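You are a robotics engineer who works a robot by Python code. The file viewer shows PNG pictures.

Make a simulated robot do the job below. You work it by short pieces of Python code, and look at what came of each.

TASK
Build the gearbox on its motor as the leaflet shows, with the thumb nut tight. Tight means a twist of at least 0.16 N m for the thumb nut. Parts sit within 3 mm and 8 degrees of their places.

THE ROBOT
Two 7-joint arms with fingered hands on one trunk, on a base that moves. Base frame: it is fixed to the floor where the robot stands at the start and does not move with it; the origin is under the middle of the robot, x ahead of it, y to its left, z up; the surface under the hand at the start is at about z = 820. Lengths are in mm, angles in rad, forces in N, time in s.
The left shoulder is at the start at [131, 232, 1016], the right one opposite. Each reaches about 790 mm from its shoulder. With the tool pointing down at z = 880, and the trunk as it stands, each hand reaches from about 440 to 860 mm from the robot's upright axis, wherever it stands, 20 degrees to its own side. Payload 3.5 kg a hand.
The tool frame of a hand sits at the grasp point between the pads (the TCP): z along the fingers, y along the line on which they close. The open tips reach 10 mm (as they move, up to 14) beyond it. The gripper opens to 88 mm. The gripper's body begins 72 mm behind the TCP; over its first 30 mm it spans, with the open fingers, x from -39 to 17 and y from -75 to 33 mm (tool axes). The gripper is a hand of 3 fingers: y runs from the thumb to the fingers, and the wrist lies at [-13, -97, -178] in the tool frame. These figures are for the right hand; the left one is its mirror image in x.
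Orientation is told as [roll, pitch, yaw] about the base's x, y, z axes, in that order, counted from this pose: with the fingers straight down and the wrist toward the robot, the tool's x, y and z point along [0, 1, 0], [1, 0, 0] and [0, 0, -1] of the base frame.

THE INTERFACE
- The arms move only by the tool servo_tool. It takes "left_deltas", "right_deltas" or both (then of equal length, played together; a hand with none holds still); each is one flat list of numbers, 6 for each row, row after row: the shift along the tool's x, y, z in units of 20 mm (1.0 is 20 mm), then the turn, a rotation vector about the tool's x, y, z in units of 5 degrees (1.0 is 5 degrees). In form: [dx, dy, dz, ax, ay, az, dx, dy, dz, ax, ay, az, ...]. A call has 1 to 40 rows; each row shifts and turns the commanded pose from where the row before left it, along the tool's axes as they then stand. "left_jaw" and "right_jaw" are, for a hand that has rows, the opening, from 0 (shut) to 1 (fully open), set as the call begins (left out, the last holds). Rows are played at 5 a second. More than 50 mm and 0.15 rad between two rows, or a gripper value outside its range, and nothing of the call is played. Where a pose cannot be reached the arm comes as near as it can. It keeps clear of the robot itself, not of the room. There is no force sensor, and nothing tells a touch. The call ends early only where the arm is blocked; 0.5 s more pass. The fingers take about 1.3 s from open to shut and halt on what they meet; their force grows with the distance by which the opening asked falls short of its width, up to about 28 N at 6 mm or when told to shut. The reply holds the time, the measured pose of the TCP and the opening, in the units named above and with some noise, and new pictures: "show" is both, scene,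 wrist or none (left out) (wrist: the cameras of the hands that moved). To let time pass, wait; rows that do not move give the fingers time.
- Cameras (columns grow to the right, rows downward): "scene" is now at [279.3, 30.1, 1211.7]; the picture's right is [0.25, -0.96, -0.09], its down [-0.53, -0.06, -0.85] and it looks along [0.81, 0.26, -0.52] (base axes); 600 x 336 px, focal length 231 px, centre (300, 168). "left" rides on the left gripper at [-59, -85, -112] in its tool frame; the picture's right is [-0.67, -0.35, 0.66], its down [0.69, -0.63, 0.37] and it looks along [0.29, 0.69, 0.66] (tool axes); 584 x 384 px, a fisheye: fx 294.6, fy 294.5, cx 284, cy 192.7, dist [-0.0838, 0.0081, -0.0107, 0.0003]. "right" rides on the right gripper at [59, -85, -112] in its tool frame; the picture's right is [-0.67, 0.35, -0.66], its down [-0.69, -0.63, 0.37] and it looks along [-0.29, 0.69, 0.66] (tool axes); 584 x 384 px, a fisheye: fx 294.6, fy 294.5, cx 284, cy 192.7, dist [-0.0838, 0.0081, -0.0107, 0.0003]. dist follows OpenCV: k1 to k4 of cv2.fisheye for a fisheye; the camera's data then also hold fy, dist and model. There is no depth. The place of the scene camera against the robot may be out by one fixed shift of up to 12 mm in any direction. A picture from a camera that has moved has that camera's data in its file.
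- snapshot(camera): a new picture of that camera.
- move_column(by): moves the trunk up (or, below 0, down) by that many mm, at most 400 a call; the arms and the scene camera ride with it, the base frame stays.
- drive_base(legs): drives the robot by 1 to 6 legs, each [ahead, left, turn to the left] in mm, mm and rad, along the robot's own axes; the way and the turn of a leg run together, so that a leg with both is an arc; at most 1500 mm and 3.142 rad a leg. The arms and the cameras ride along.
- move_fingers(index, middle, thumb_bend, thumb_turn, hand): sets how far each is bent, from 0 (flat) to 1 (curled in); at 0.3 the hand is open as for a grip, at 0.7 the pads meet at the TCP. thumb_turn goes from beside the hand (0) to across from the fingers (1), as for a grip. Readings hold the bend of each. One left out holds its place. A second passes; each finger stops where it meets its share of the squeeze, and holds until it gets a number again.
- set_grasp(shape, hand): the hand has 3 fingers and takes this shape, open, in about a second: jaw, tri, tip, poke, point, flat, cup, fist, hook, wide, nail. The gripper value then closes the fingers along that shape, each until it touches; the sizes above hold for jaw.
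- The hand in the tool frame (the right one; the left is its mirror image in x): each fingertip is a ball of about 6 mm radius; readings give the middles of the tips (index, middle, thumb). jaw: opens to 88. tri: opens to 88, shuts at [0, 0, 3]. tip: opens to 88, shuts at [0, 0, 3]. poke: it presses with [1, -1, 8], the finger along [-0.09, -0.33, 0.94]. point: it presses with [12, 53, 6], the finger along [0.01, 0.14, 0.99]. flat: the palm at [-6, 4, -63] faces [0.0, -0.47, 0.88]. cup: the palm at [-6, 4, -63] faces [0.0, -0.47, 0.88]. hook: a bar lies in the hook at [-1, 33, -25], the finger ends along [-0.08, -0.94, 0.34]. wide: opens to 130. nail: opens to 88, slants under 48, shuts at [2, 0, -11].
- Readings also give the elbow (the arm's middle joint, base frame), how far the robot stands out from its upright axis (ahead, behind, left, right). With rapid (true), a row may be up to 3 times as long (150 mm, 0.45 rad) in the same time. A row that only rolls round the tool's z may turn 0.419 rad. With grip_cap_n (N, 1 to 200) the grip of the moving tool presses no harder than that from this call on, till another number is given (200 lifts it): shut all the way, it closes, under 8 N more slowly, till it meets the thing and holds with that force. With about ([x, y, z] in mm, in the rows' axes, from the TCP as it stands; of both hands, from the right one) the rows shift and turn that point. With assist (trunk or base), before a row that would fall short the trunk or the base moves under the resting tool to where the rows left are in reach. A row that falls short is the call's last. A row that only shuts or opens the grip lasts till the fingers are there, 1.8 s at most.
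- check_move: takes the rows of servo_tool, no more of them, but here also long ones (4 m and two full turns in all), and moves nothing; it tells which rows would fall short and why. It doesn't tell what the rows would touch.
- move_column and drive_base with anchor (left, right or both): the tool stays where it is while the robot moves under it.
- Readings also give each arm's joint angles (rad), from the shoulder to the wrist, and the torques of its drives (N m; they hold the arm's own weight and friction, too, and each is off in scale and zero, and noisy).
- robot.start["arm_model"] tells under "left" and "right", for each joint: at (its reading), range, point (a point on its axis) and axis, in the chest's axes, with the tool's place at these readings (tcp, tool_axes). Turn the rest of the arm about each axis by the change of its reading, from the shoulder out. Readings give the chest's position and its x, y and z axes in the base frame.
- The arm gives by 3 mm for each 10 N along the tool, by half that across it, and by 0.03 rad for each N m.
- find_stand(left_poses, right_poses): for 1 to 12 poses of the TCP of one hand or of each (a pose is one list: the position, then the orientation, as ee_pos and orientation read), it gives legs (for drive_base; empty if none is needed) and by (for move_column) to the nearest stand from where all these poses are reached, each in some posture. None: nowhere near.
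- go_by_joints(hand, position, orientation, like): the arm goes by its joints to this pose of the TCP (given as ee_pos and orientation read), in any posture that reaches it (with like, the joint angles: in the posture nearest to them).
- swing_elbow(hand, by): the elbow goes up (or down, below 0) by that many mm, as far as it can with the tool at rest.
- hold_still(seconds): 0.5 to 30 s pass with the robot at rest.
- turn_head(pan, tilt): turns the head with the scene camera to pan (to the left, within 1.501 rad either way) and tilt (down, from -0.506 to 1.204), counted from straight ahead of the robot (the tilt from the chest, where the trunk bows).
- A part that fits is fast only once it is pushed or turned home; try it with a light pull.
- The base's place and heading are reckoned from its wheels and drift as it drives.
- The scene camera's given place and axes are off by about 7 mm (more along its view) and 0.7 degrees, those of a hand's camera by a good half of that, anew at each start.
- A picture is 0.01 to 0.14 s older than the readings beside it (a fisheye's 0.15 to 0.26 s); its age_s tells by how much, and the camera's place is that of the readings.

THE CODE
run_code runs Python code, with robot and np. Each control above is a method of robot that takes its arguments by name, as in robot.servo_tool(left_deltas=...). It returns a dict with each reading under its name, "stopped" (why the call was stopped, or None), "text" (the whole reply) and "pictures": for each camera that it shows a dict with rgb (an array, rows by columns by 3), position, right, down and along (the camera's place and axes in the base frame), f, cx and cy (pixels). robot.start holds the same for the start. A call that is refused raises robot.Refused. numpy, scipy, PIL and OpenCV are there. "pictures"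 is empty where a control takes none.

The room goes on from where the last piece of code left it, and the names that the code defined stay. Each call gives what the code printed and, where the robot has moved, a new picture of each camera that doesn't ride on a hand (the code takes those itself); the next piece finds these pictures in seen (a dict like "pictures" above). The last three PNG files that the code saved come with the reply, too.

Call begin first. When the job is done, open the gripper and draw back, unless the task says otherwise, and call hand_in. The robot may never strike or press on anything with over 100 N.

Request:
begin()

```text
The code runs in /workdir/runs/start0.
t: 0.0
left_ee_pos: [534.4, 240.3, 1103.1]
left_orientation: [0.001, 0.001, 0.001]
left_gripper_width: 87.7
left_shape: jaw
left_bend: [0.3, 0.3, 0.3, 0.97]
left_fingertips: [[-5.2, 48.6, 1.5], [9.4, 50.2, 2.6], [-0.8, -50.5, 1.5]]
left_joint angles: [1.962, 1.375, -0.747, 1.834, 2.32, -2.264, 1.716]
left_joint torques: [10.36, 0.66, 4.37, -1.27, -0.57, -0.02, 0.24]
left_elbow: [316.6, 452.8, 1115.4]
right_ee_pos: [557.0, -167.3, 1155.2]
right_orientation: [0.0, 0.001, 0.0]
right_gripper_width: 87.3
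right_shape: jaw
right_bend: [0.3, 0.3, 0.3, 0.97]
right_fingertips: [[4.9, 48.8, 2.0], [-9.0, 49.6, 2.5], [0.3, -50.2, 1.1]]
right_joint angles: [2.519, 1.218, -1.377, 1.588, -2.122, 1.983, -2.866]
right_joint torques: [11.0, 0.26, 4.68, -2.05, -0.27, -0.28, -0.04]
right_elbow: [310.2, -391.0, 1205.2]
trunk travel left (down, up): [-100.0, 355.0]
robot x, y, heading: [-1.9, -1.7, 0.001]
stands out: [621.0, 241.0, 526.0, 457.0]
chest position: [72.9, 0.2, 1008.6]
chest axes: [[0.9447, -0.0001, -0.3279], [0.0, 1.0, -0.0003], [0.3279, 0.0003, 0.9447]]
head pan, tilt: [0.265, 0.23]
at 0 s; pictures: scene
```

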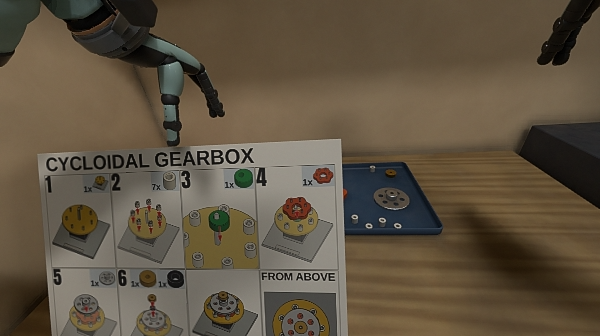

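```python
from PIL import Image
import json
print({k:v for k,v in robot.start.items() if k not in('pictures','text')})
def save(p,name,s=1):
    im=Image.fromarray(p['rgb'])
    if s!=1: im=im.resize((int(im.width*s),int(im.height*s)),Image.LANCZOS)
    im.save(name)
for c in ['scene','left','right']:
    r=robot.snapshot(camera=c)
    p=r['pictures'][c]
    print(c,{k:v for k,v in p.items() if k!='rgb'})
    save(p,c+'.png',2)
```

```text
{'stopped': None, 't': 0.0, 'left_ee_pos': [534.4, 240.3, 1103.1], 'left_orientation': [0.001, 0.001, 0.001], 'left_gripper_width': 87.7, 'left_shape': 'jaw', 'left_bend': [0.3, 0.3, 0.3, 0.97], 'left_fingertips': [[-5.2, 48.6, 1.5], [9.4, 50.2, 2.6], [-0.8, -50.5, 1.5]], 'left_joint angles': [1.962, 1.375, -0.747, 1.834, 2.32, -2.264, 1.716], 'left_joint torques': [10.36, 0.66, 4.37, -1.27, -0.57, -0.02, 0.24], 'left_elbow': [316.6, 452.8, 1115.4], 'right_ee_pos': [557.0, -167.3, 1155.2], 'right_orientation': [0.0, 0.001, 0.0], 'right_gripper_width': 87.3, 'right_shape': 'jaw', 'right_bend': [0.3, 0.3, 0.3, 0.97], 'right_fingertips': [[4.9, 48.8, 2.0], [-9.0, 49.6, 2.5], [0.3, -50.2, 1.1]], 'right_joint angles': [2.519, 1.218, -1.377, 1.588, -2.122, 1.983, -2.866], 'right_joint torques': [11.0, 0.26, 4.68, -2.05, -0.27, -0.28, -0.04], 'right_elbow': [310.2, -391.0, 1205.2], 'trunk travel left (down, up)': [-100.0, 355.0], 'robot x, y, heading': [-1.9, -1.7, 0.001], 'stands out': [621.0, 241.0, 526.0, 457.0], 'chest position': [72.9, 0.2, 1008.6], 'chest axes': [[0.9447, -0.0001, -0.3279], [0.0, 1.0, -0.0003], [0.3279, 0.0003, 0.9447]], 'head pan, tilt': [0.265, 0.23], 'arm_model': {'left': {'at': [1.96158, 1.37532, -0.74718, 1.83417, 2.31972, -2.26334, 1.71496], 'range': [[-1.15192, 2.96706], [-0.40143, 2.56563], [-2.56563, 2.56563],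 [0.03491, 2.51327], [-2.86234, 2.86234], [-2.86234, 2.86234], [-3.00197, 3.00197]], 'point': [[35.1, 172.7, 0.1], [53.4, 232.0, 26.5], [93.0, 303.0, 65.8], [193.0, 452.2, 179.9], [220.6, 400.2, 255.5], [249.1, 252.1, 378.2], [294.9, 252.2, 347.7]], 'axis': [[0.0014, -0.9553, -0.2958], [-0.3849, -0.2735, 0.8815], [-0.4376, -0.7868, -0.4353], [0.8577, -0.22, -0.4647], [-0.1467, 0.7616, -0.6312], [-0.8916, 0.124, -0.4356], [-0.8321, -0.0007, 0.5546]], 'slides': [False, False, False, False, False, False, False], 'tcp': [399.4, 239.6, 242.5], 'tool_axes': [[-0.0006, 1.0, 0.0003], [0.9437, 0.0004, 0.3308], [0.3308, 0.0005, -0.9437]]}, 'right': {'at': [2.51816, 1.21911, -1.37637, 1.5886, -2.12197, 1.98322, -2.86566], 'range': [[-1.15192, 2.96706], [-0.40143, 2.56563], [-2.56563, 2.56563], [0.03491, 2.51327], [-2.86234, 2.86234], [-2.86234, 2.86234], [-3.00197, 3.00197]], 'point': [[35.2, -173.3, 0.0], [46.6, -230.1, 34.6], [78.3, -285.5, 98.4], [160.9, -392.2, 263.0], [197.6, -336.4, 331.8], [253.9, -180.9, 434.0], [299.7, -180.9, 403.5]], 'axis': [[-0.0012, -0.9554, 0.2952], [0.8145, -0.1723, -0.554], [0.3509, -0.6142, 0.7068], [-0.8884, 0.0202, 0.4586], [0.2896, 0.7998, 0.5259], [0.285, 0.8335, -0.4734], [0.832, 0.0005, -0.5548]], 'slides': [False, False, False, False, False, False, False], 'tcp': [404.1, -168.1, 298.2], 'tool_axes': [[-0.0003, 1.0, 0.0004], [0.9438, 0.0001, 0.3306], [0.3306, 0.0005, -0.9438]]}}}
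scene {'position': array([ 279.3,   30.1, 1211.7]), 'right': array([ 0.2482, -0.9649, -0.0858]), 'down': array([-0.5274, -0.0603, -0.8475]), 'along': array([ 0.8125,  0.2556, -0.5239]), 'f': 231.4, 'cx': 300.0, 'cy': 168.0, 'age_s': 0.039}
left {'position': array([ 449.8,  179.7, 1215.2]), 'right': array([-0.3483, -0.6706, -0.655 ]), 'down': array([-0.6301,  0.6848, -0.3661]), 'along': array([ 0.694 ,  0.2853, -0.661 ]), 'f': 294.6, 'cx': 284.0, 'cy': 192.7, 'fy': 294.5, 'dist': array([-0.0838,  0.0081, -0.0107,  0.0003]), 'model': 'fisheye', 'age_s': 0.209}
right {'position': array([ 471.8, -109.4, 1265.1]), 'right': array([ 0.3504, -0.6694,  0.6551]), 'down': array([-0.6306, -0.6858, -0.3635]), 'along': array([ 0.6926, -0.2857, -0.6625]), 'f': 294.6, 'cx': 284.0, 'cy': 192.7, 'fy': 294.5, 'dist': array([-0.0838,  0.0081, -0.0107,  0.0003]), 'model': 'fisheye', 'age_s': 0.17}
at 0 s; pictures: scene.png, left.png, right.png
```

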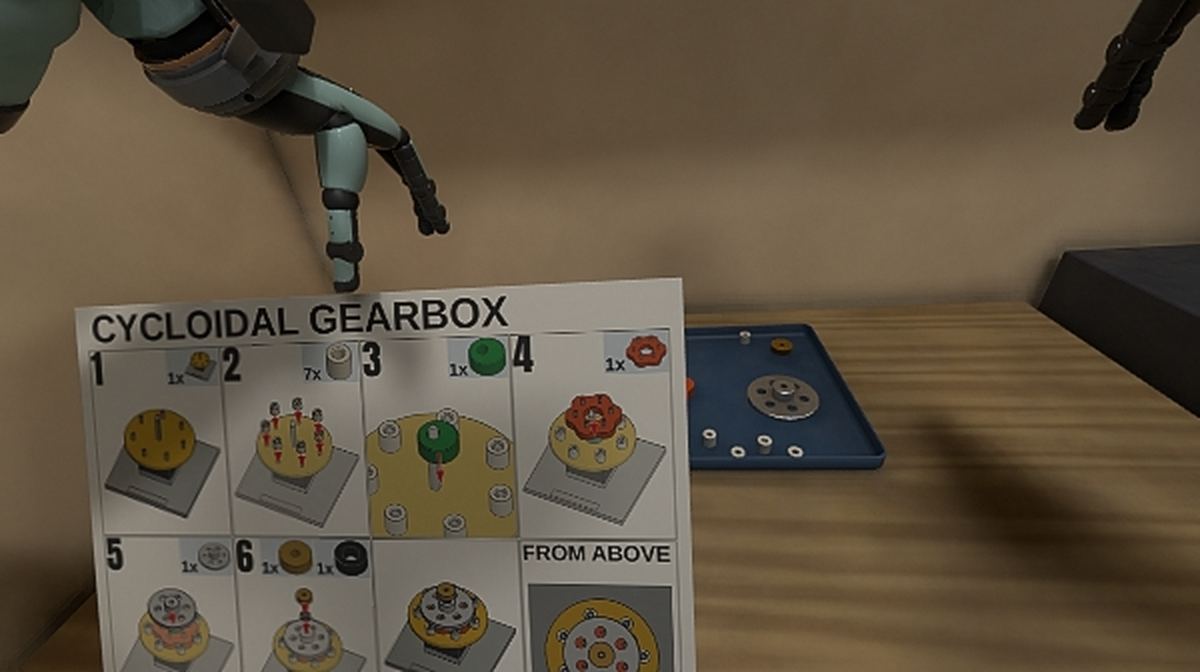

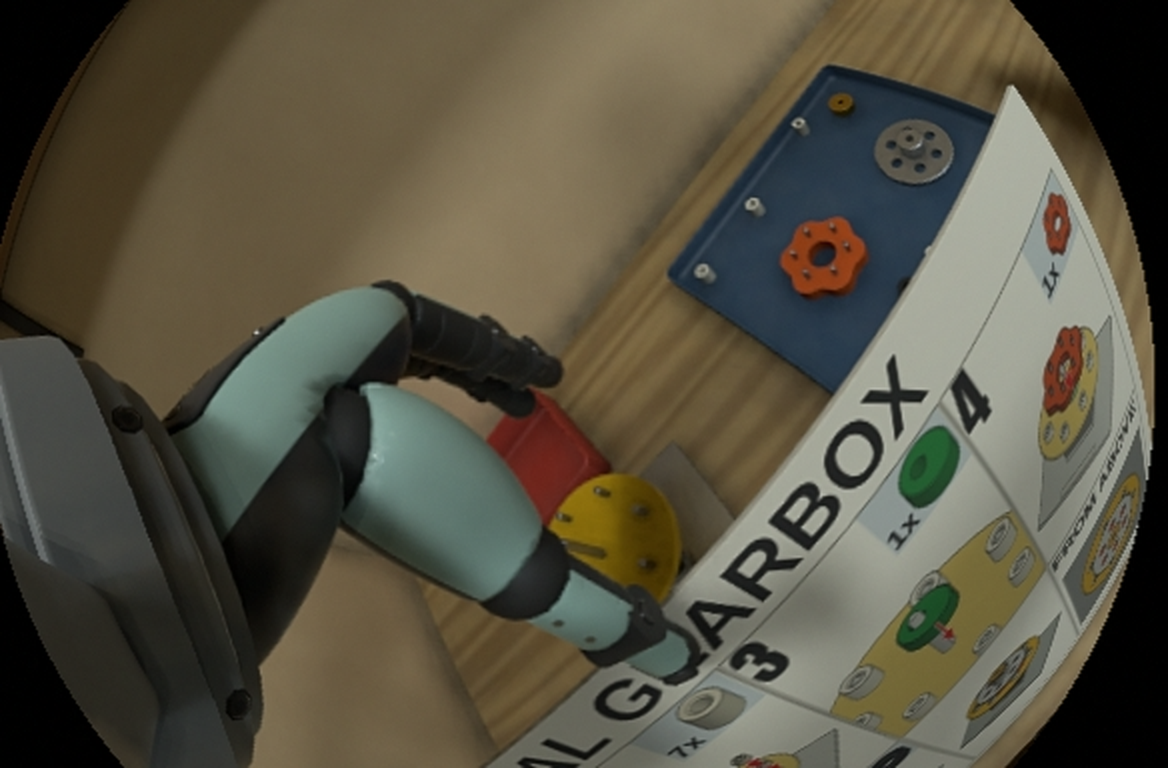

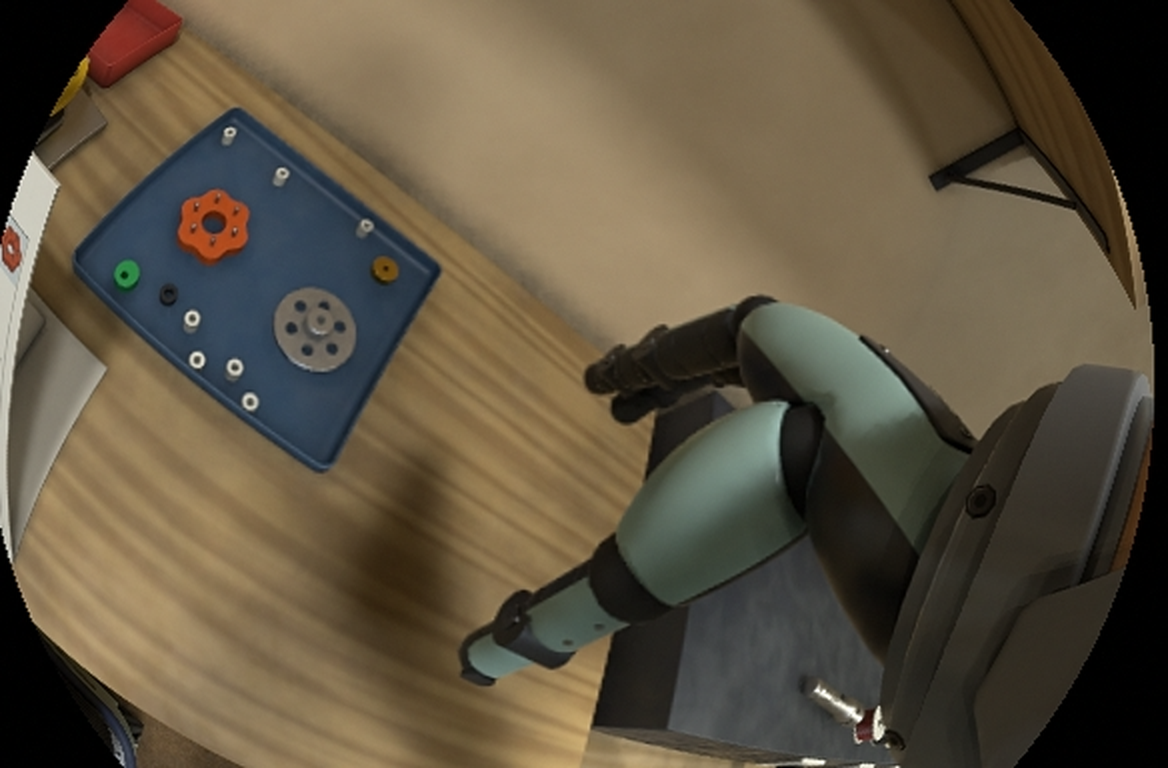

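```python
r=robot.turn_head(pan=0.6,tilt=0.6)
p=r['pictures']['scene']; print({k:v for k,v in p.items() if k!='rgb'})
save(p,'a.png',3)
S1=p
r=robot.turn_head(pan=-0.3,tilt=0.6)
p=r['pictures']['scene']; print({k:v for k,v in p.items() if k!='rgb'})
save(p,'b.png',2)
S2=p
```

```text
{'position': array([ 244.8,   59.6, 1180.4]), 'right': array([ 0.5327, -0.8259, -0.1846]), 'down': array([-0.7117, -0.3191, -0.6259]), 'along': array([ 0.458 ,  0.4648, -0.7578]), 'f': 231.4, 'cx': 300.0, 'cy': 168.0, 'age_s': 0.027}
{'position': array([ 257.7,  -30.5, 1175.9]), 'right': array([-0.2778, -0.9558,  0.0967]), 'down': array([-0.7811,  0.1662, -0.6019]), 'along': array([ 0.5592, -0.2427, -0.7927]), 'f': 231.4, 'cx': 300.0, 'cy': 168.0, 'age_s': 0.033}
at 3 s; pictures: scene, a.png, b.png
```

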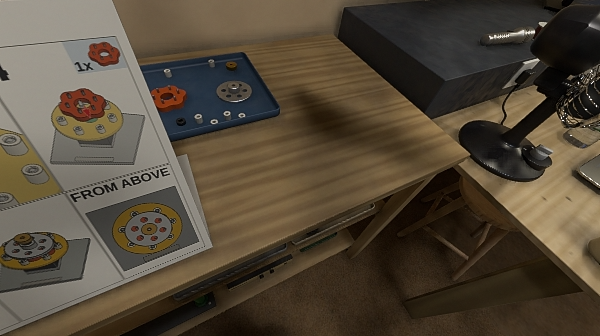

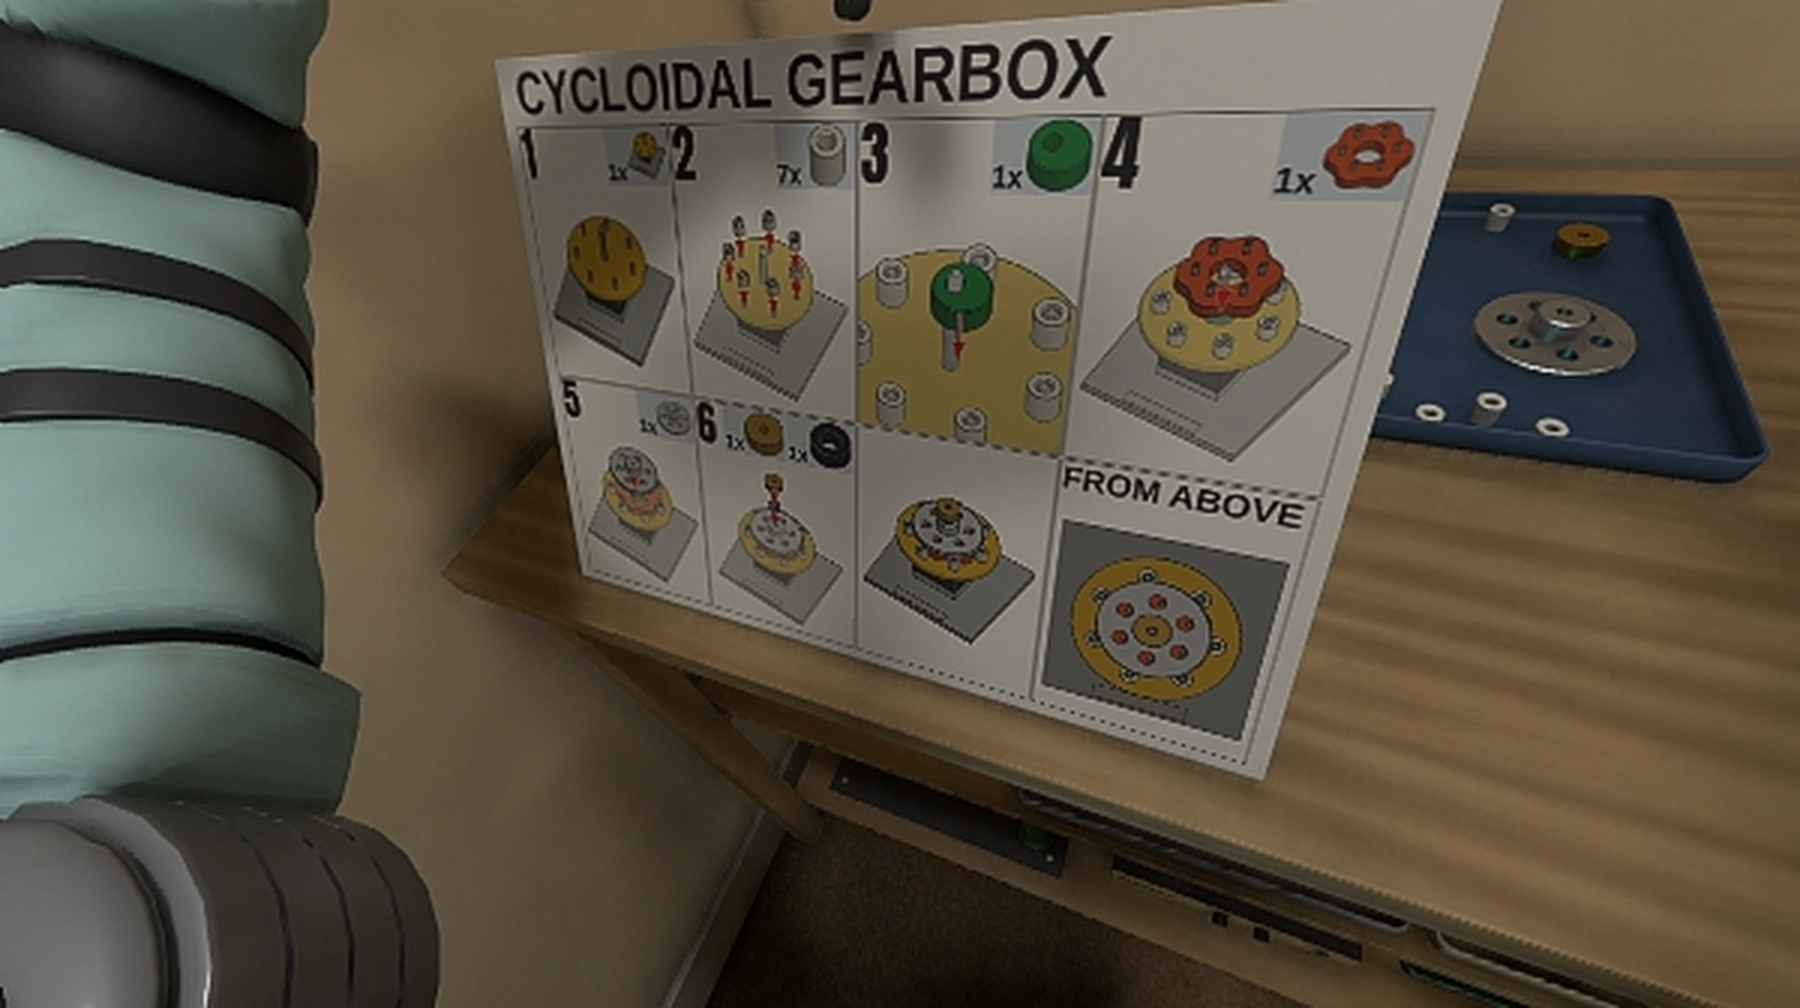

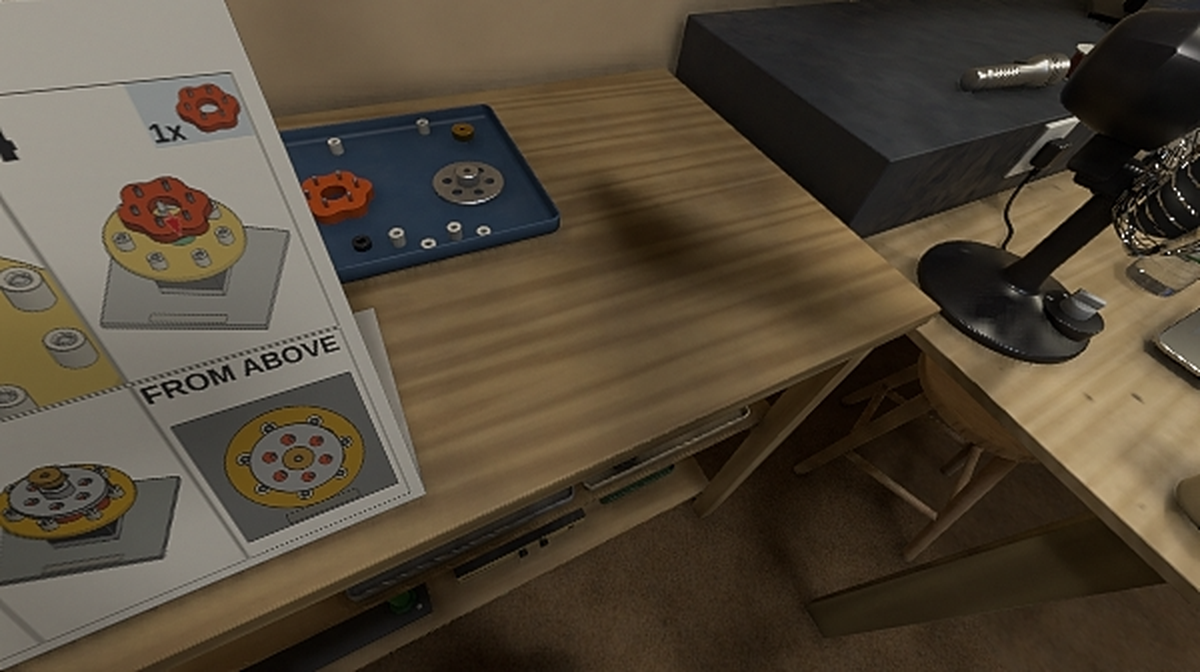

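```python
import cv2, pickle
from scipy.spatial.transform import Rotation as Rot
from scipy.optimize import least_squares
np.set_printoptions(precision=3,suppress=True,linewidth=150)
R0=np.array([[0,1,0],[1,0,0],[0,0,-1.]]).T
def o2R(o): return Rot.from_euler('xyz',o).as_matrix()@R0
def R2o(R): return Rot.from_matrix(R@R0.T).as_euler('xyz')
def camR(p):
    M=np.array([p['right'],p['down'],p['along']],float).T
    u,s,vt=np.linalg.svd(M); return u@vt
def ray(p,u,v):
    fy=p.get('fy',p['f'])
    x=(u-p['cx'])/p['f']; y=(v-p['cy'])/fy
    if p.get('model')=='fisheye':
        k=p['dist']; td=np.hypot(x,y); t=td
        for i in range(20):
            t2=t*t
            f=t*(1+k[0]*t2+k[1]*t2**2+k[2]*t2**3+k[3]*t2**4)-td
            d=1+3*k[0]*t2+5*k[1]*t2**2+7*k[2]*t2**3+9*k[3]*t2**4
            t-=f/d
        d=np.array([np.sin(t)*x/max(td,1e-9),np.sin(t)*y/max(td,1e-9),np.cos(t)])
    else:
        d=np.array([x,y,1.]); d/=np.linalg.norm(d)
    return camR(p)@d
def proj(p,P):
    P=np.asarray(P,float)
    c=(P-np.array(p['position']))@camR(p)
    fy=p.get('fy',p['f'])
    if p.get('model')=='fisheye':
        k=p['dist']; r=np.hypot(c[...,0],c[...,1]); t=np.arctan2(r,c[...,2]); t2=t*t
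        td=t*(1+k[0]*t2+k[1]*t2**2+k[2]*t2**3+k[3]*t2**4)
        s=td/np.maximum(r,1e-9)
        return np.stack([p['cx']+p['f']*s*c[...,0],p['cy']+fy*s*c[...,1]],-1)
    return np.stack([p['cx']+p['f']*c[...,0]/c[...,2],p['cy']+fy*c[...,1]/c[...,2]],-1)
def onz(p,u,v,z):
    d=ray(p,u,v); o=np.array(p['position']); return o+d*(z-o[2])/d[2]
def tri(obs):
    A=np.zeros((3,3)); b=np.zeros(3)
    for p,u,v in obs:
        d=ray(p,u,v); M=np.eye(3)-np.outer(d,d); A+=M; b+=M@np.array(p['position'])
    X=np.linalg.solve(A,b)
    return X,[np.round(proj(p,X)-[u,v],1) for p,u,v in obs]
def snap(c): return robot.snapshot(camera=c)['pictures'][c]
L0=snap('left'); Rr0=snap('right'); S0=robot.start['pictures']['scene']
print('leaflet TR',tri([(S0,341,139),(L0,505.5,43),(Rr0,17,75)]))
print('leaflet TL',tri([(S0,38,154),(S1,165,20)]))
print('leaflet BL',onz(S1,193,192,820),'BR',onz(S1,421,259,820),onz(S2,212,247,820))
print('nut',tri([(S0,391,172),(L0,420,51),(Rr0,192.5,134),(S2,231,65)]))
print('disc',tri([(L0,411,127),(Rr0,107,111),(S2,168,96)]))
print('table corners',onz(S1,147,191,820),onz(S2,470,157,820),onz(S2,335,35,820))
print('motor',onz(L0,307,270,880),onz(L0,307,270,860))
print('stand corner',onz(S2,187,155,820), onz(Rr0,53,184,820))
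for u,v in [(37,133),(118,54),(220,134),(163,236)]: print('tray',onz(Rr0,u,v,830))
```

```text
leaflet TR (array([ 533.149,   57.12 , 1091.533]), [array([-1.4,  0.8]), array([ 0.6, -1.8]), array([ 0.7, -0.1])])
leaflet TL (array([ 466.545,  481.418, 1087.612]), [array([-1.3, -0.5]), array([1. , 0.6])])
leaflet BL [312.189 457.289 820.   ] BR [394.367  29.278 820.   ] [394.627  30.533 820.   ]
nut (array([850.601, -55.285, 842.367]), [array([2.1, 2.1]), array([-1.2, -1.3]), array([-2.7, -5.6]), array([2.4, 0.6])])
disc (array([745.361,  89.653, 834.569]), [array([-0.4, -1.2]), array([-2. , -4.2]), array([4.5, 2. ])])
table corners [262.898 565.241 820.   ] [ 459.116 -519.754  820.   ] [1053.376 -428.106  820.   ]
motor [653.245 351.16  880.   ] [665.395 361.4   860.   ]
stand corner [583.864  64.283 820.   ] [579.742  46.142 820.   ]
tray [605.726 140.007 830.   ]
tray [858.631 192.87  830.   ]
tray [ 911.228 -105.266  830.   ]
tray [ 657.788 -150.763  830.   ]
at 3 s; pictures: none, as the robot has not moved
```

```python
import time
r=robot.turn_head(pan=0.0,tilt=-0.1); save(r['pictures']['scene'],'a.png',2)
r=robot.turn_head(pan=1.2,tilt=0.3); save(r['pictures']['scene'],'b.png',2)
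r=robot.turn_head(pan=-1.3,tilt=0.5); save(r['pictures']['scene'],'c.png',2)
```

```text
at 9 s; pictures: scene, a.png, b.png, c.png
```

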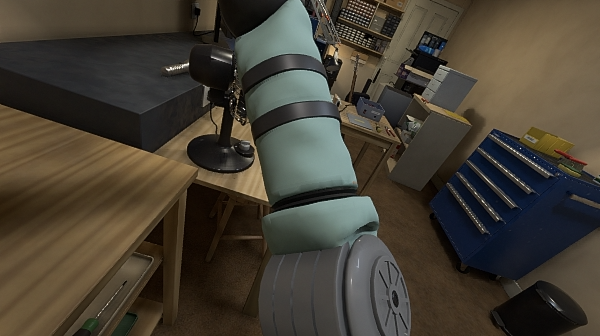

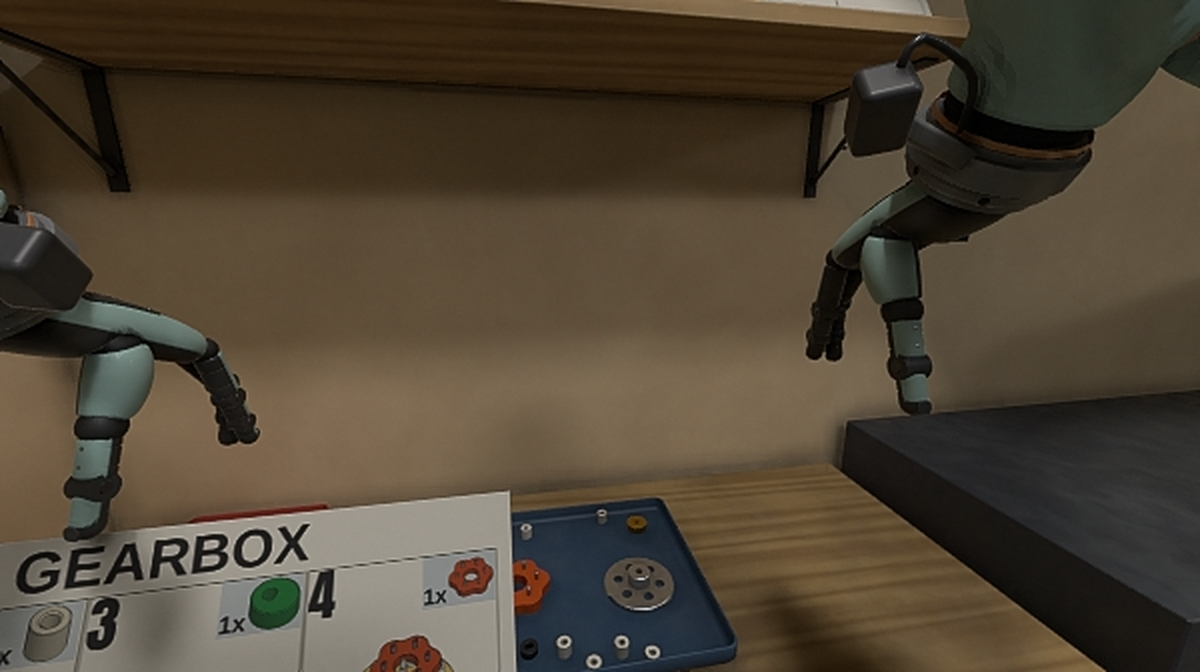

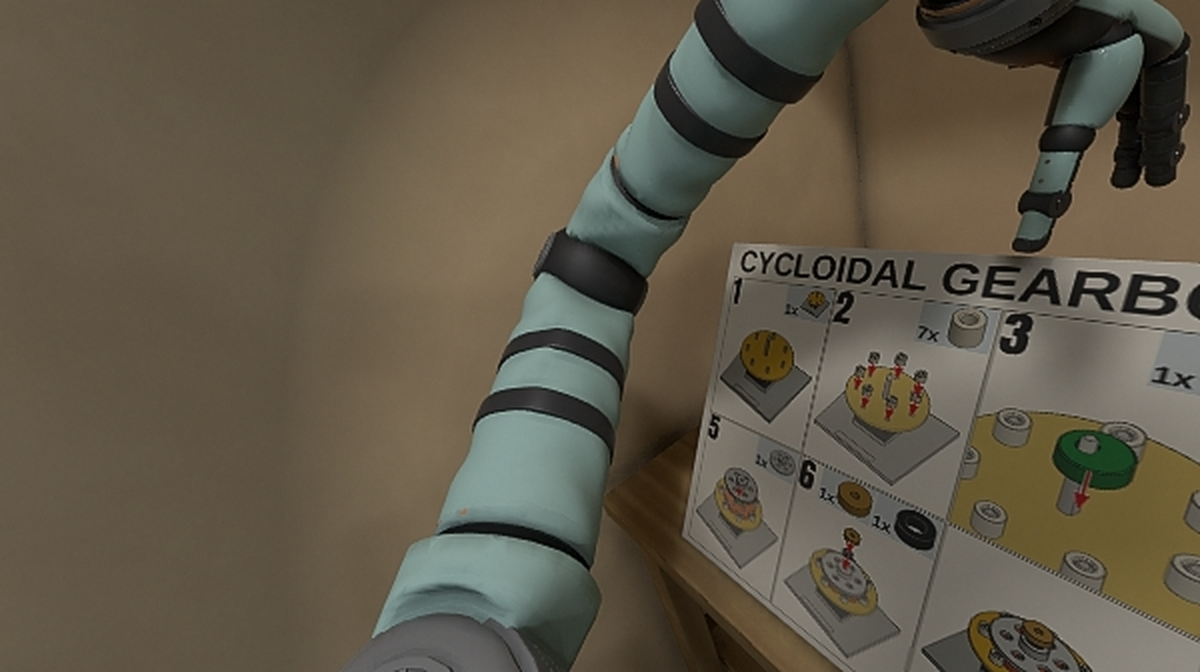

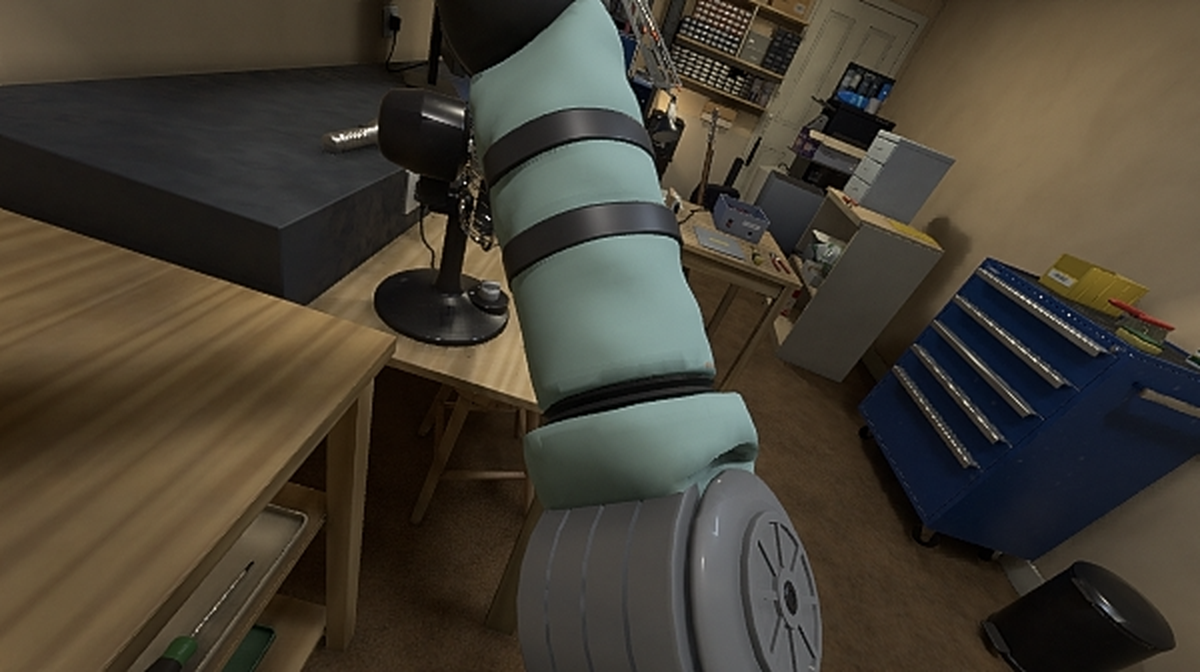

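```python
def st(r):
    for h in ['left','right']:
        print(h,r[h+'_ee_pos'],r[h+'_orientation'],'w',r[h+'_gripper_width'],'elb',r[h+'_elbow'],'q',r[h+'_joint angles'])
    print('t',r['t'],'stopped',r['stopped'],'base',r['robot x, y, heading'],'trunk',r['trunk travel left (down, up)'],'chest',r['chest position'],r['chest axes'][0])
r=robot.turn_head(pan=0.0,tilt=-0.1); Sa=r['pictures']['scene']
r=robot.move_column(by=200); st(r)
r=robot.turn_head(pan=0.0,tilt=-0.1); Sb=r['pictures']['scene']; save(Sb,'c.png',2)
r=robot.turn_head(pan=0.4,tilt=0.6); Sc=r['pictures']['scene']; save(Sc,'a.png',2)
L1=snap('left'); save(L1,'b.png',2)
print({k:v for k,v in Sc.items() if k!='rgb'})
```

```text
left [535.6, 239.6, 1301.1] [-0.001, 0.001, 0.001] w 87.7 elb [244.6, 431.8, 1356.6] q [1.81, 1.237, -1.068, 1.593, 2.07, -1.869, 1.372]
right [558.8, -166.9, 1353.3] [-0.003, -0.002, 0.001] w 87.4 elb [254.7, -356.5, 1432.3] q [2.225, 1.026, -1.539, 1.319, -1.951, 1.688, -2.882]
t 13.7 stopped None base [-1.9, -1.7, 0.001] trunk [-300.0, 155.0] chest [-5.9, 0.7, 1222.9] [0.9976, 0.0, -0.0695]
{'position': array([ 125.1,   41.4, 1433.2]), 'right': array([ 0.388, -0.921, -0.026]), 'down': array([-0.576, -0.22 , -0.787]), 'along': array([ 0.72 ,  0.321, -0.616]), 'f': 231.4, 'cx': 300.0, 'cy': 168.0, 'age_s': 0.035}
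at 16 s; pictures: scene, c.png, a.png, b.png
```

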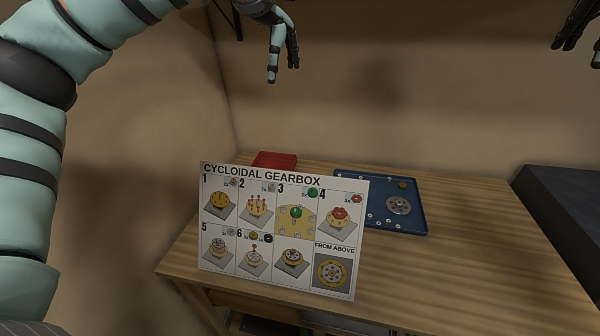

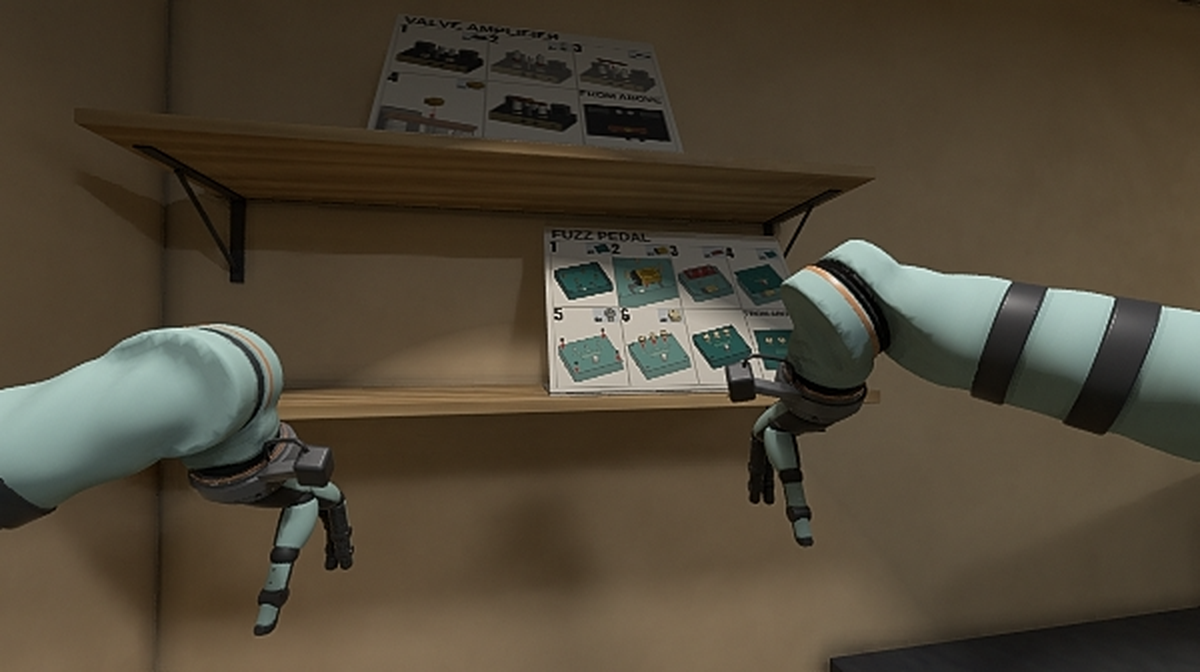

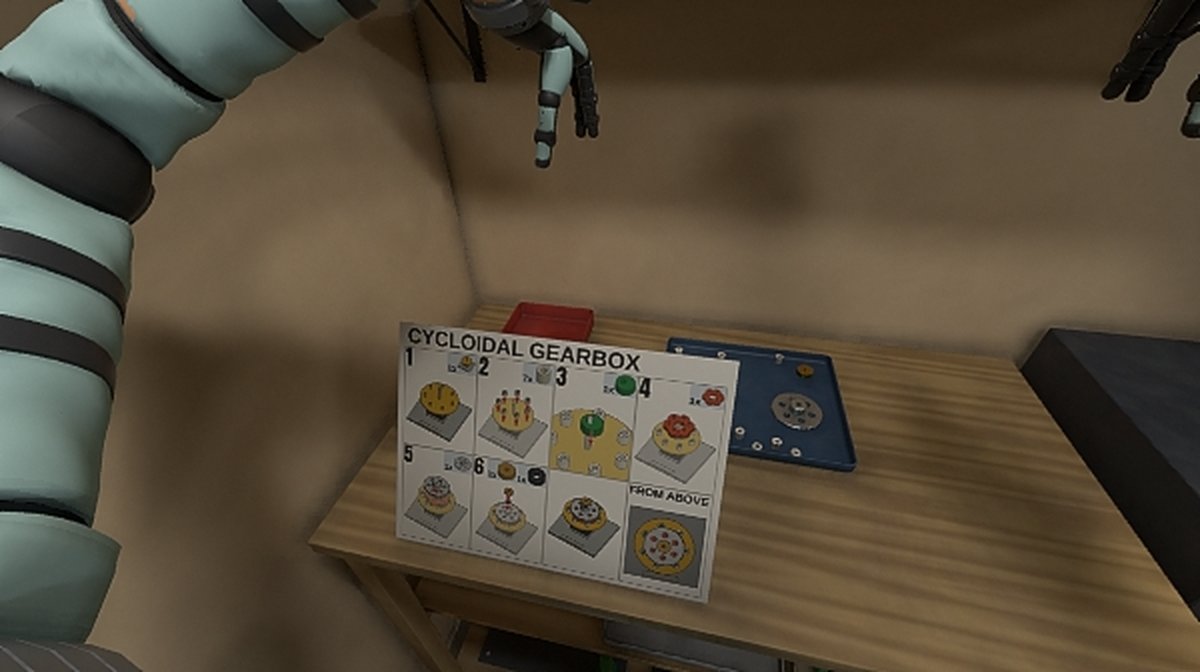

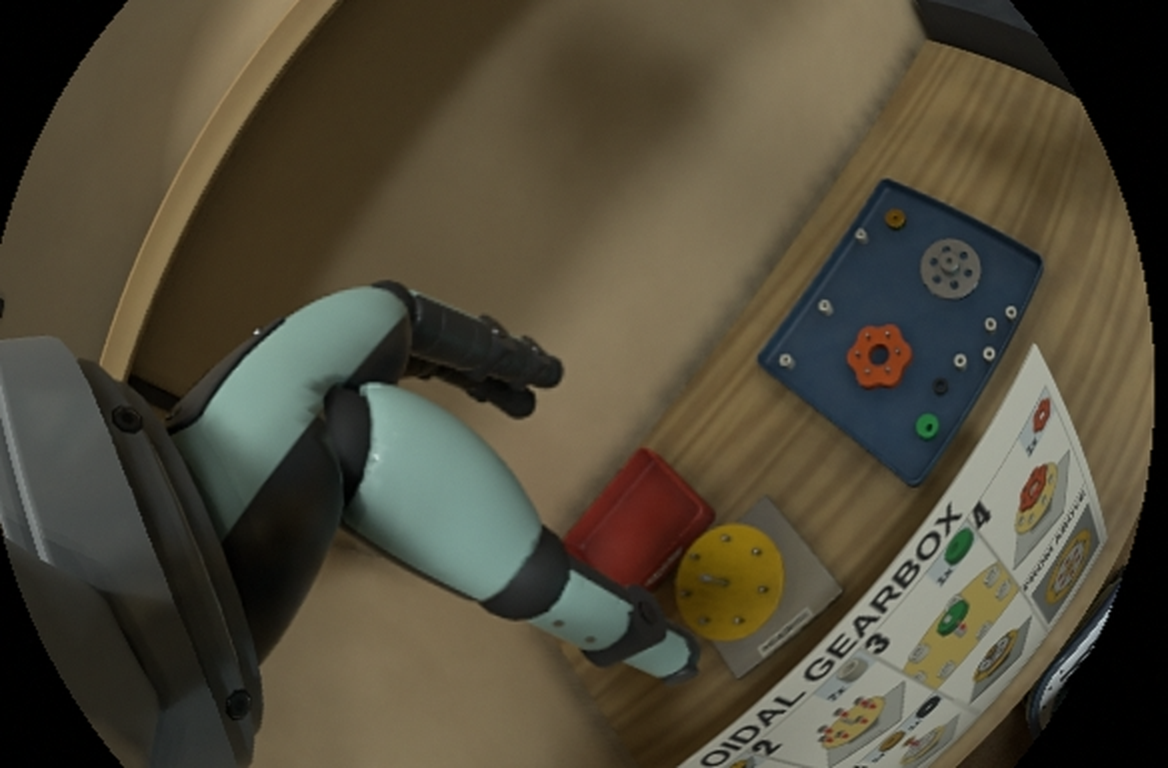

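```python
print('shaft base?',tri([(L0,303,276),(L1,364,291)]))
print('plate corner',tri([(L0,336,221),(L1,383,247.5)]))
print('bin corner',tri([(L0,305,235),(L1,357,259),(Rr0,50,43)]))
print('shelf R end',tri([(Sa,483,9),(Sb,439,197)]))
print('bracket L',tri([(Sa,60,94),(Sc,240,40)]))
print('shelf front', onz(Sb,439,198,1400),onz(L1,50,180,1400), onz(L1,150,0,1400))
for u,v in [(383,247.5),(421,295),(369,338)]: print('plate',onz(L1,u,v,828))
def now():
    global LAST
    LAST=robot.snapshot(camera='scene'); return LAST
def pose(h,r=None):
    r=r or now()
    return np.array(r[h+'_ee_pos'],float),o2R(r[h+'_orientation'])
def rows_between(p0,Ra,p1,Rb,step=20,astep=5,n=None):
    rv=Rot.from_matrix(Ra.T@Rb).as_rotvec()
    if n is None: n=int(max(1,np.ceil(np.linalg.norm(p1-p0)/step),np.ceil(np.degrees(np.linalg.norm(rv))/astep)))
    rows=[]; Rc=Ra.copy(); dR=Rot.from_rotvec(rv/n).as_matrix()
    for i in range(n):
        rows.append(list(Rc.T@(p1-p0)/n/20)+list(np.degrees(rv/n)/5)); Rc=Rc@dR
    return rows
def flat(rows): return [float(x) for r in rows for x in r]
def ori(yaw=0,pitch=0,roll=0): return o2R(np.radians([roll,pitch,yaw]))
def chk(h,p1,Rb):
    p0,Ra=pose(h); rows=rows_between(p0,Ra,np.array(p1,float),Rb,step=40,astep=8)
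    return robot.check_move(**{h+'_deltas':flat(rows)})
print(chk('left',[600,330,1150],ori())['text'])
```

```text
shaft base? (array([647.847, 361.151, 881.902]), [array([-0.2,  0.7]), array([ 0.1, -0.5])])
plate corner (array([721.465, 290.336, 825.73 ]), [array([-0.,  0.]), array([ 0., -0.])])
bin corner (array([747.76 , 356.608, 815.381]), [array([0.7, 2. ]), array([ 0.7, -0.3]), array([ 1.2, -1.4])])
shelf R end (array([ 815.635, -384.295, 1448.915]), [array([ 9.3, -0.2]), array([-6.1, -1.2])])
bracket L (array([ 890.762,  597.789, 1291.535]), [array([-0.,  0.]), array([ 0., -0.])])
shelf front [1244.109 -657.639 1400.   ] [ 282.829   33.239 1400.   ] [ 236.846  169.876 1400.   ]
plate [720.39  289.985 828.   ]
plate [575.291 280.309 828.   ]
plate [566.194 424.387 828.   ]
Traceback (most recent call last):
  File "code6", line 27, in <module>
    print(chk('left',[600,330,1150],ori())['text'])
          ~~~^^^^^^^^^^^^^^^^^^^^^^^^^^^^^
  File "code6", line 25, in chk
    p0,Ra=pose(h); rows=rows_between(p0,Ra,np.array(p1,float),Rb,step=40,astep=8)
          ~~~~^^^
  File "code6", line 14, in pose
    return np.array(r[h+'_ee_pos'],float),o2R(r[h+'_orientation'])
                    ~^^^^^^^^^^^^^
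KeyError: 'left_ee_pos'
at 16 s; pictures: none, as the robot has not moved
```

```python
r=robot.snapshot(camera='left'); print(r.keys(), r['text'])
r=robot.hold_still(seconds=0.5); print(r['text'])
print(robot.check_move(left_deltas=[1,1,1,0,0,0]))
print(robot.find_stand(left_poses=[[650,355,900,0,0,0]]))
print([m for m in dir(robot) if not m.startswith('_')])
```

```text
dict_keys(['stopped', 'text', 'taken', 'pictures']) taken
t: 16.7
left_ee_pos: [534.2, 241.2, 1303.5]
left_orientation: [0.001, -0.001, 0.001]
left_gripper_width: 87.7
left_shape: jaw
left_bend: [0.3, 0.3, 0.3, 0.97]
left_fingertips: [[-5.2, 48.6, 1.5], [9.4, 50.2, 2.6], [-0.8, -50.5, 1.5]]
left_joint angles: [1.813, 1.237, -1.068, 1.595, 2.072, -1.871, 1.374]
left_joint torques: [12.37, 0.74, 5.19, -1.08, -0.54, 0.09, 0.26]
left_elbow: [248.5, 430.9, 1360.7]
right_ee_pos: [558.2, -167.1, 1354.0]
right_orientation: [-0.001, -0.004, 0.001]
right_gripper_width: 87.4
right_shape: jaw
right_bend: [0.3, 0.3, 0.3, 0.97]
right_fingertips: [[4.9, 48.8, 2.0], [-9.0, 49.6, 2.5], [0.3, -50.2, 1.1]]
right_joint angles: [2.227, 1.028, -1.539, 1.321, -1.951, 1.689, -2.882]
right_joint torques: [13.29, 1.88, 4.88, -2.13, -0.24, -0.21, -0.06]
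right_elbow: [253.2, -358.1, 1431.3]
trunk travel left (down, up): [-300.0, 155.0]
robot x, y, heading: [-1.9, -1.7, 0.001]
stands out: [621.0, 230.0, 500.0, 430.0]
chest position: [-6.1, 0.7, 1223.4]
chest axes: [[0.9976, 0.0, -0.0689], [0.0, 1.0, -0.0004], [0.0689, 0.0004, 0.9976]]
head pan, tilt: [0.4, 0.6]
{'stopped': None, 'text': 'every row is in reach\nleft fingertips at the last pose, as now bent (base frame): [[602.0, 255.0, 1283.0], [603.0, 269.0, 1282.0], [503.0, 260.0, 1284.0]]', 'every row is in reach': '', 'left fingertips at the last pose, as now bent (base frame)': [[602.0, 255.0, 1283.0], [603.0, 269.0, 1282.0], [503.0, 260.0, 1284.0]], 'pictures': {}}
{'stopped': None, 'text': 'legs: []\nby: -200.0', 'legs': [], 'by': -200.0, 'pictures': {}}
['Refused', 'start']
at 17 s; pictures: scene
```

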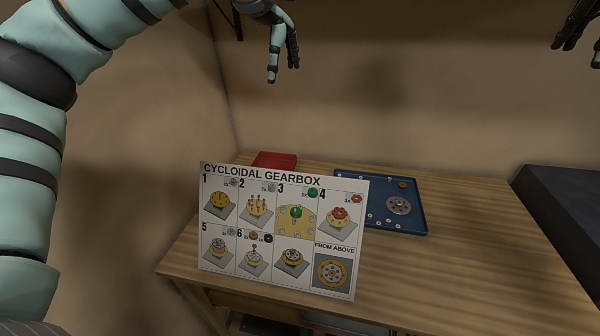

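```python
def now():
    global LAST
    LAST=robot.hold_still(seconds=0.5); return LAST
r=robot.turn_head(pan=0.0,tilt=1.2); Sd=r['pictures']['scene']; save(Sd,'a.png',2)
print({k:v for k,v in Sd.items() if k!='rgb'})
ps=[snap('left') for i in range(10)]
print(np.array([list(p['position'])+list(p['along']*100) for p in ps]))
print(np.array([now()['left_ee_pos'] for i in range(5)]))
print([ps[i]['rgb'].astype(float).__sub__(ps[0]['rgb']).std() for i in range(1,10)])
```

```text
{'position': array([  88.2,    0.5, 1383.7]), 'right': array([-0.001, -1.   ,  0.   ]), 'down': array([-0.954,  0.001, -0.299]), 'along': array([ 0.299, -0.001, -0.954]), 'f': 231.4, 'cx': 300.0, 'cy': 168.0, 'age_s': 0.052}
[[ 449.8   181.3  1415.1    69.57   28.38  -65.99]
 [ 449.8   181.3  1415.1    69.57   28.38  -65.99]
 [ 449.8   181.3  1415.1    69.57   28.38  -65.99]
 [ 449.8   181.3  1415.1    69.57   28.38  -65.99]
 [ 449.8   181.3  1415.1    69.57   28.38  -65.99]
 [ 449.8   181.3  1415.1    69.57   28.38  -65.99]
 [ 449.8   181.3  1415.1    69.57   28.38  -65.99]
 [ 449.8   181.3  1415.1    69.57   28.38  -65.99]
 [ 449.8   181.3  1415.1    69.57   28.38  -65.99]
 [ 449.8   181.3  1415.1    69.57   28.38  -65.99]]
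[[ 534.1  241.2 1303.6]
 [ 534.2  241.2 1303.6]
 [ 534.2  241.2 1303.6]
 [ 534.2  241.2 1303.6]
 [ 534.2  241.2 1303.6]]
[np.float64(2.3725148343924656), np.float64(3.18298867939827), np.float64(2.488320153172121), np.float64(4.354969478847589), np.float64(1.4037404122837376), np.float64(3.5574189333970763), np.float64(1.2740991747313613), np.float64(1.088408701477426), np.float64(2.7702357086041034)]
at 21 s; pictures: scene, a.png
```

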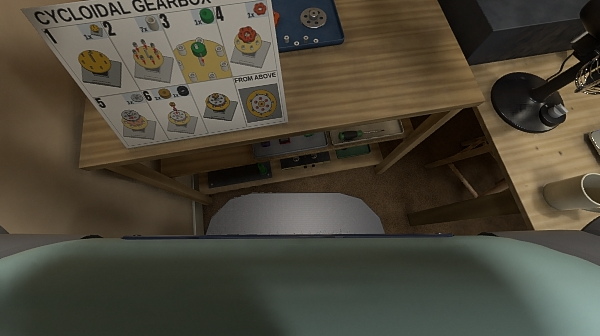

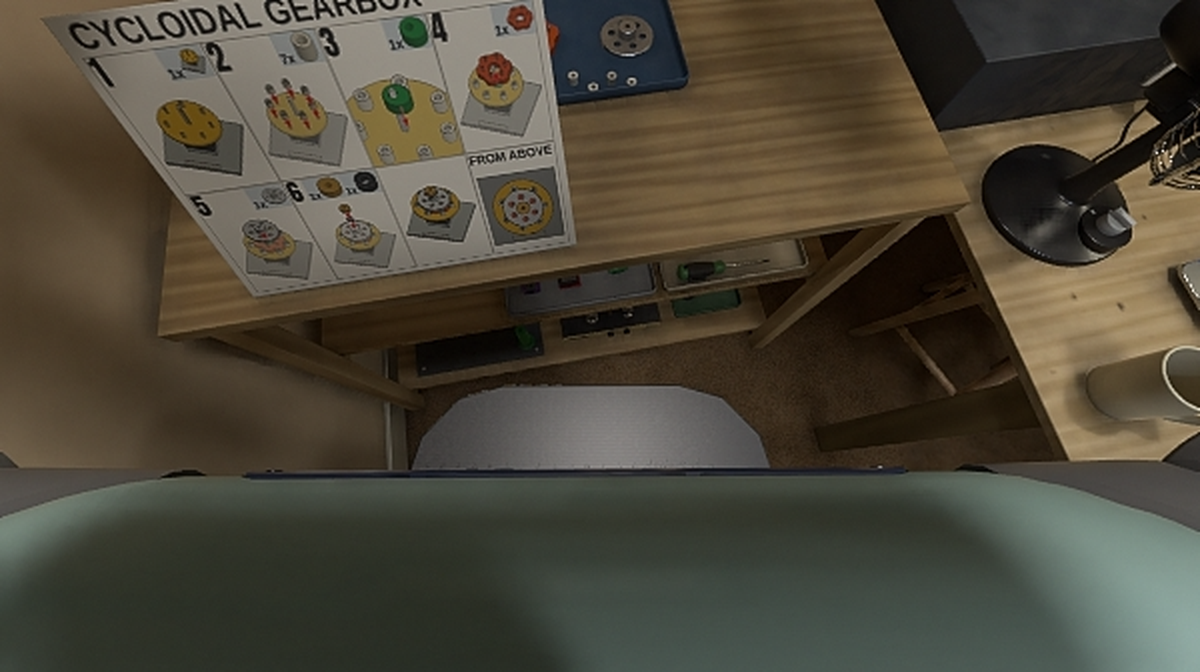

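```python
AM=robot.start['arm_model']
def chestT(r): return np.array(r['chest position'],float),np.array(r['chest axes'],float).T
def fk(h,q,ch=None):
    m=AM[h]; R=np.eye(3); t=np.zeros(3); pts=[]; axs=[]
    for i in range(7):
        a=np.array(m['axis'][i]); a=a/np.linalg.norm(a); p=np.array(m['point'][i])
        pts.append(R@p+t); axs.append(R@a)
        Ri=Rot.from_rotvec(a*(q[i]-m['at'][i])).as_matrix()
        t=R@(p-Ri@p)+t; R=R@Ri
    tcp=R@np.array(m['tcp'])+t; Rt=R@np.array(m['tool_axes']).T
    pts=np.array(pts); axs=np.array(axs)
    if ch is not None:
        c,Rc=ch; tcp=Rc@tcp+c; Rt=Rc@Rt; pts=pts@Rc.T+c; axs=axs@Rc.T
    return tcp,Rt,pts,axs
r=now()
for h in ['left','right']:
    tcp,Rt,pts,axs=fk(h,r[h+'_joint angles'],chestT(r)); print(h,tcp,r[h+'_ee_pos'],R2o(Rt),'\n',pts,r[h+'_elbow'])
    print('in tool',(pts[4:]-tcp)@Rt)
    print(np.linalg.norm(np.diff(pts,axis=0),axis=1))
LAST=r
def go(h,p1,Rb=None,step=20,astep=5,n=None,jaw=None,extra=0,verbose=False,**kw):
    global LAST
    p0,Ra=pose(h,LAST)
    if Rb is None: Rb=Ra
    rows=rows_between(p0,Ra,np.array(p1,float),Rb,step,astep,n)+[[0]*6]*extra
    while rows:
        a={h+'_deltas':flat(rows[:40])}; rows=rows[40:]
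        if jaw is not None: a[h+'_jaw']=jaw
        LAST=robot.servo_tool(**a,**kw)
        if LAST['stopped']: print('STOPPED',LAST['stopped']); break
    p,R=pose(h,LAST)
    if verbose: print(h,'at',p,'err',p-p1,'ang',np.degrees(Rot.from_matrix(R@Rb.T).as_rotvec()),'elb',LAST[h+'_elbow'])
    return LAST
print(chk('right',[650,0,1200],ori(45))['text'])
print(chk('left',[620,400,1200],ori(0,15))['text'])
```

```text
left [ 529.263  240.04  1306.371] [534.2, 241.2, 1303.6] [-0.001 -0.005 -0.001] 
 [[  28.923  173.4   1221.03 ]
 [  49.745  233.539 1243.348]
 [ 103.8    299.207 1273.668]
 [ 247.08   432.858 1356.658]
 [ 318.032  389.284 1404.068]
 [ 431.443  252.883 1483.645]
 [ 464.78   252.892 1439.869]] [248.6, 429.9, 1357.7]
in tool [[ 149.045 -210.806  -98.909]
 [  12.625  -96.921 -177.778]
 [  12.693  -63.808 -133.833]]
[ 67.441  90.297 212.788  95.816 194.421  55.025]
right [ 552.359 -167.667 1357.986] [558.2, -167.1, 1354.1] [-0.001 -0.008 -0.   ] 
 [[  29.016 -172.6   1221.027]
 [  46.693 -230.571 1250.694]
 [ 103.66  -275.751 1304.151]
 [ 251.724 -357.102 1433.602]
 [ 325.89  -314.144 1476.589]
 [ 454.072 -180.175 1535.036]
 [ 487.565 -180.249 1491.379]] [253.2, -358.1, 1431.3]
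in tool [[-146.612 -225.502 -120.266]
 [ -12.702  -96.86  -177.822]
 [ -12.728  -63.719 -133.897]]
[ 67.478  90.245 212.834  95.884 194.408  55.025]
right hand would fall short: row 3, 4, 5, 6, 7 (row 3: joint 7 at its end (1 is at the shoulder); short by 7.0 mm and 0.017 rad; another posture of the arm reaches the last pose; with assist the robot looks for a place from which the rows are in reach)
right fingertips at the last pose, as now bent (base frame): [[678.0, 38.0, 1200.0], [689.0, 28.0, 1199.0], [612.0, -36.0, 1201.0]]
every row is in reach
left fingertips at the last pose, as now bent (base frame): [[665.0, 394.0, 1186.0], [666.0, 408.0, 1185.0], [570.0, 399.0, 1213.0]]
at 22 s; pictures: scene
```

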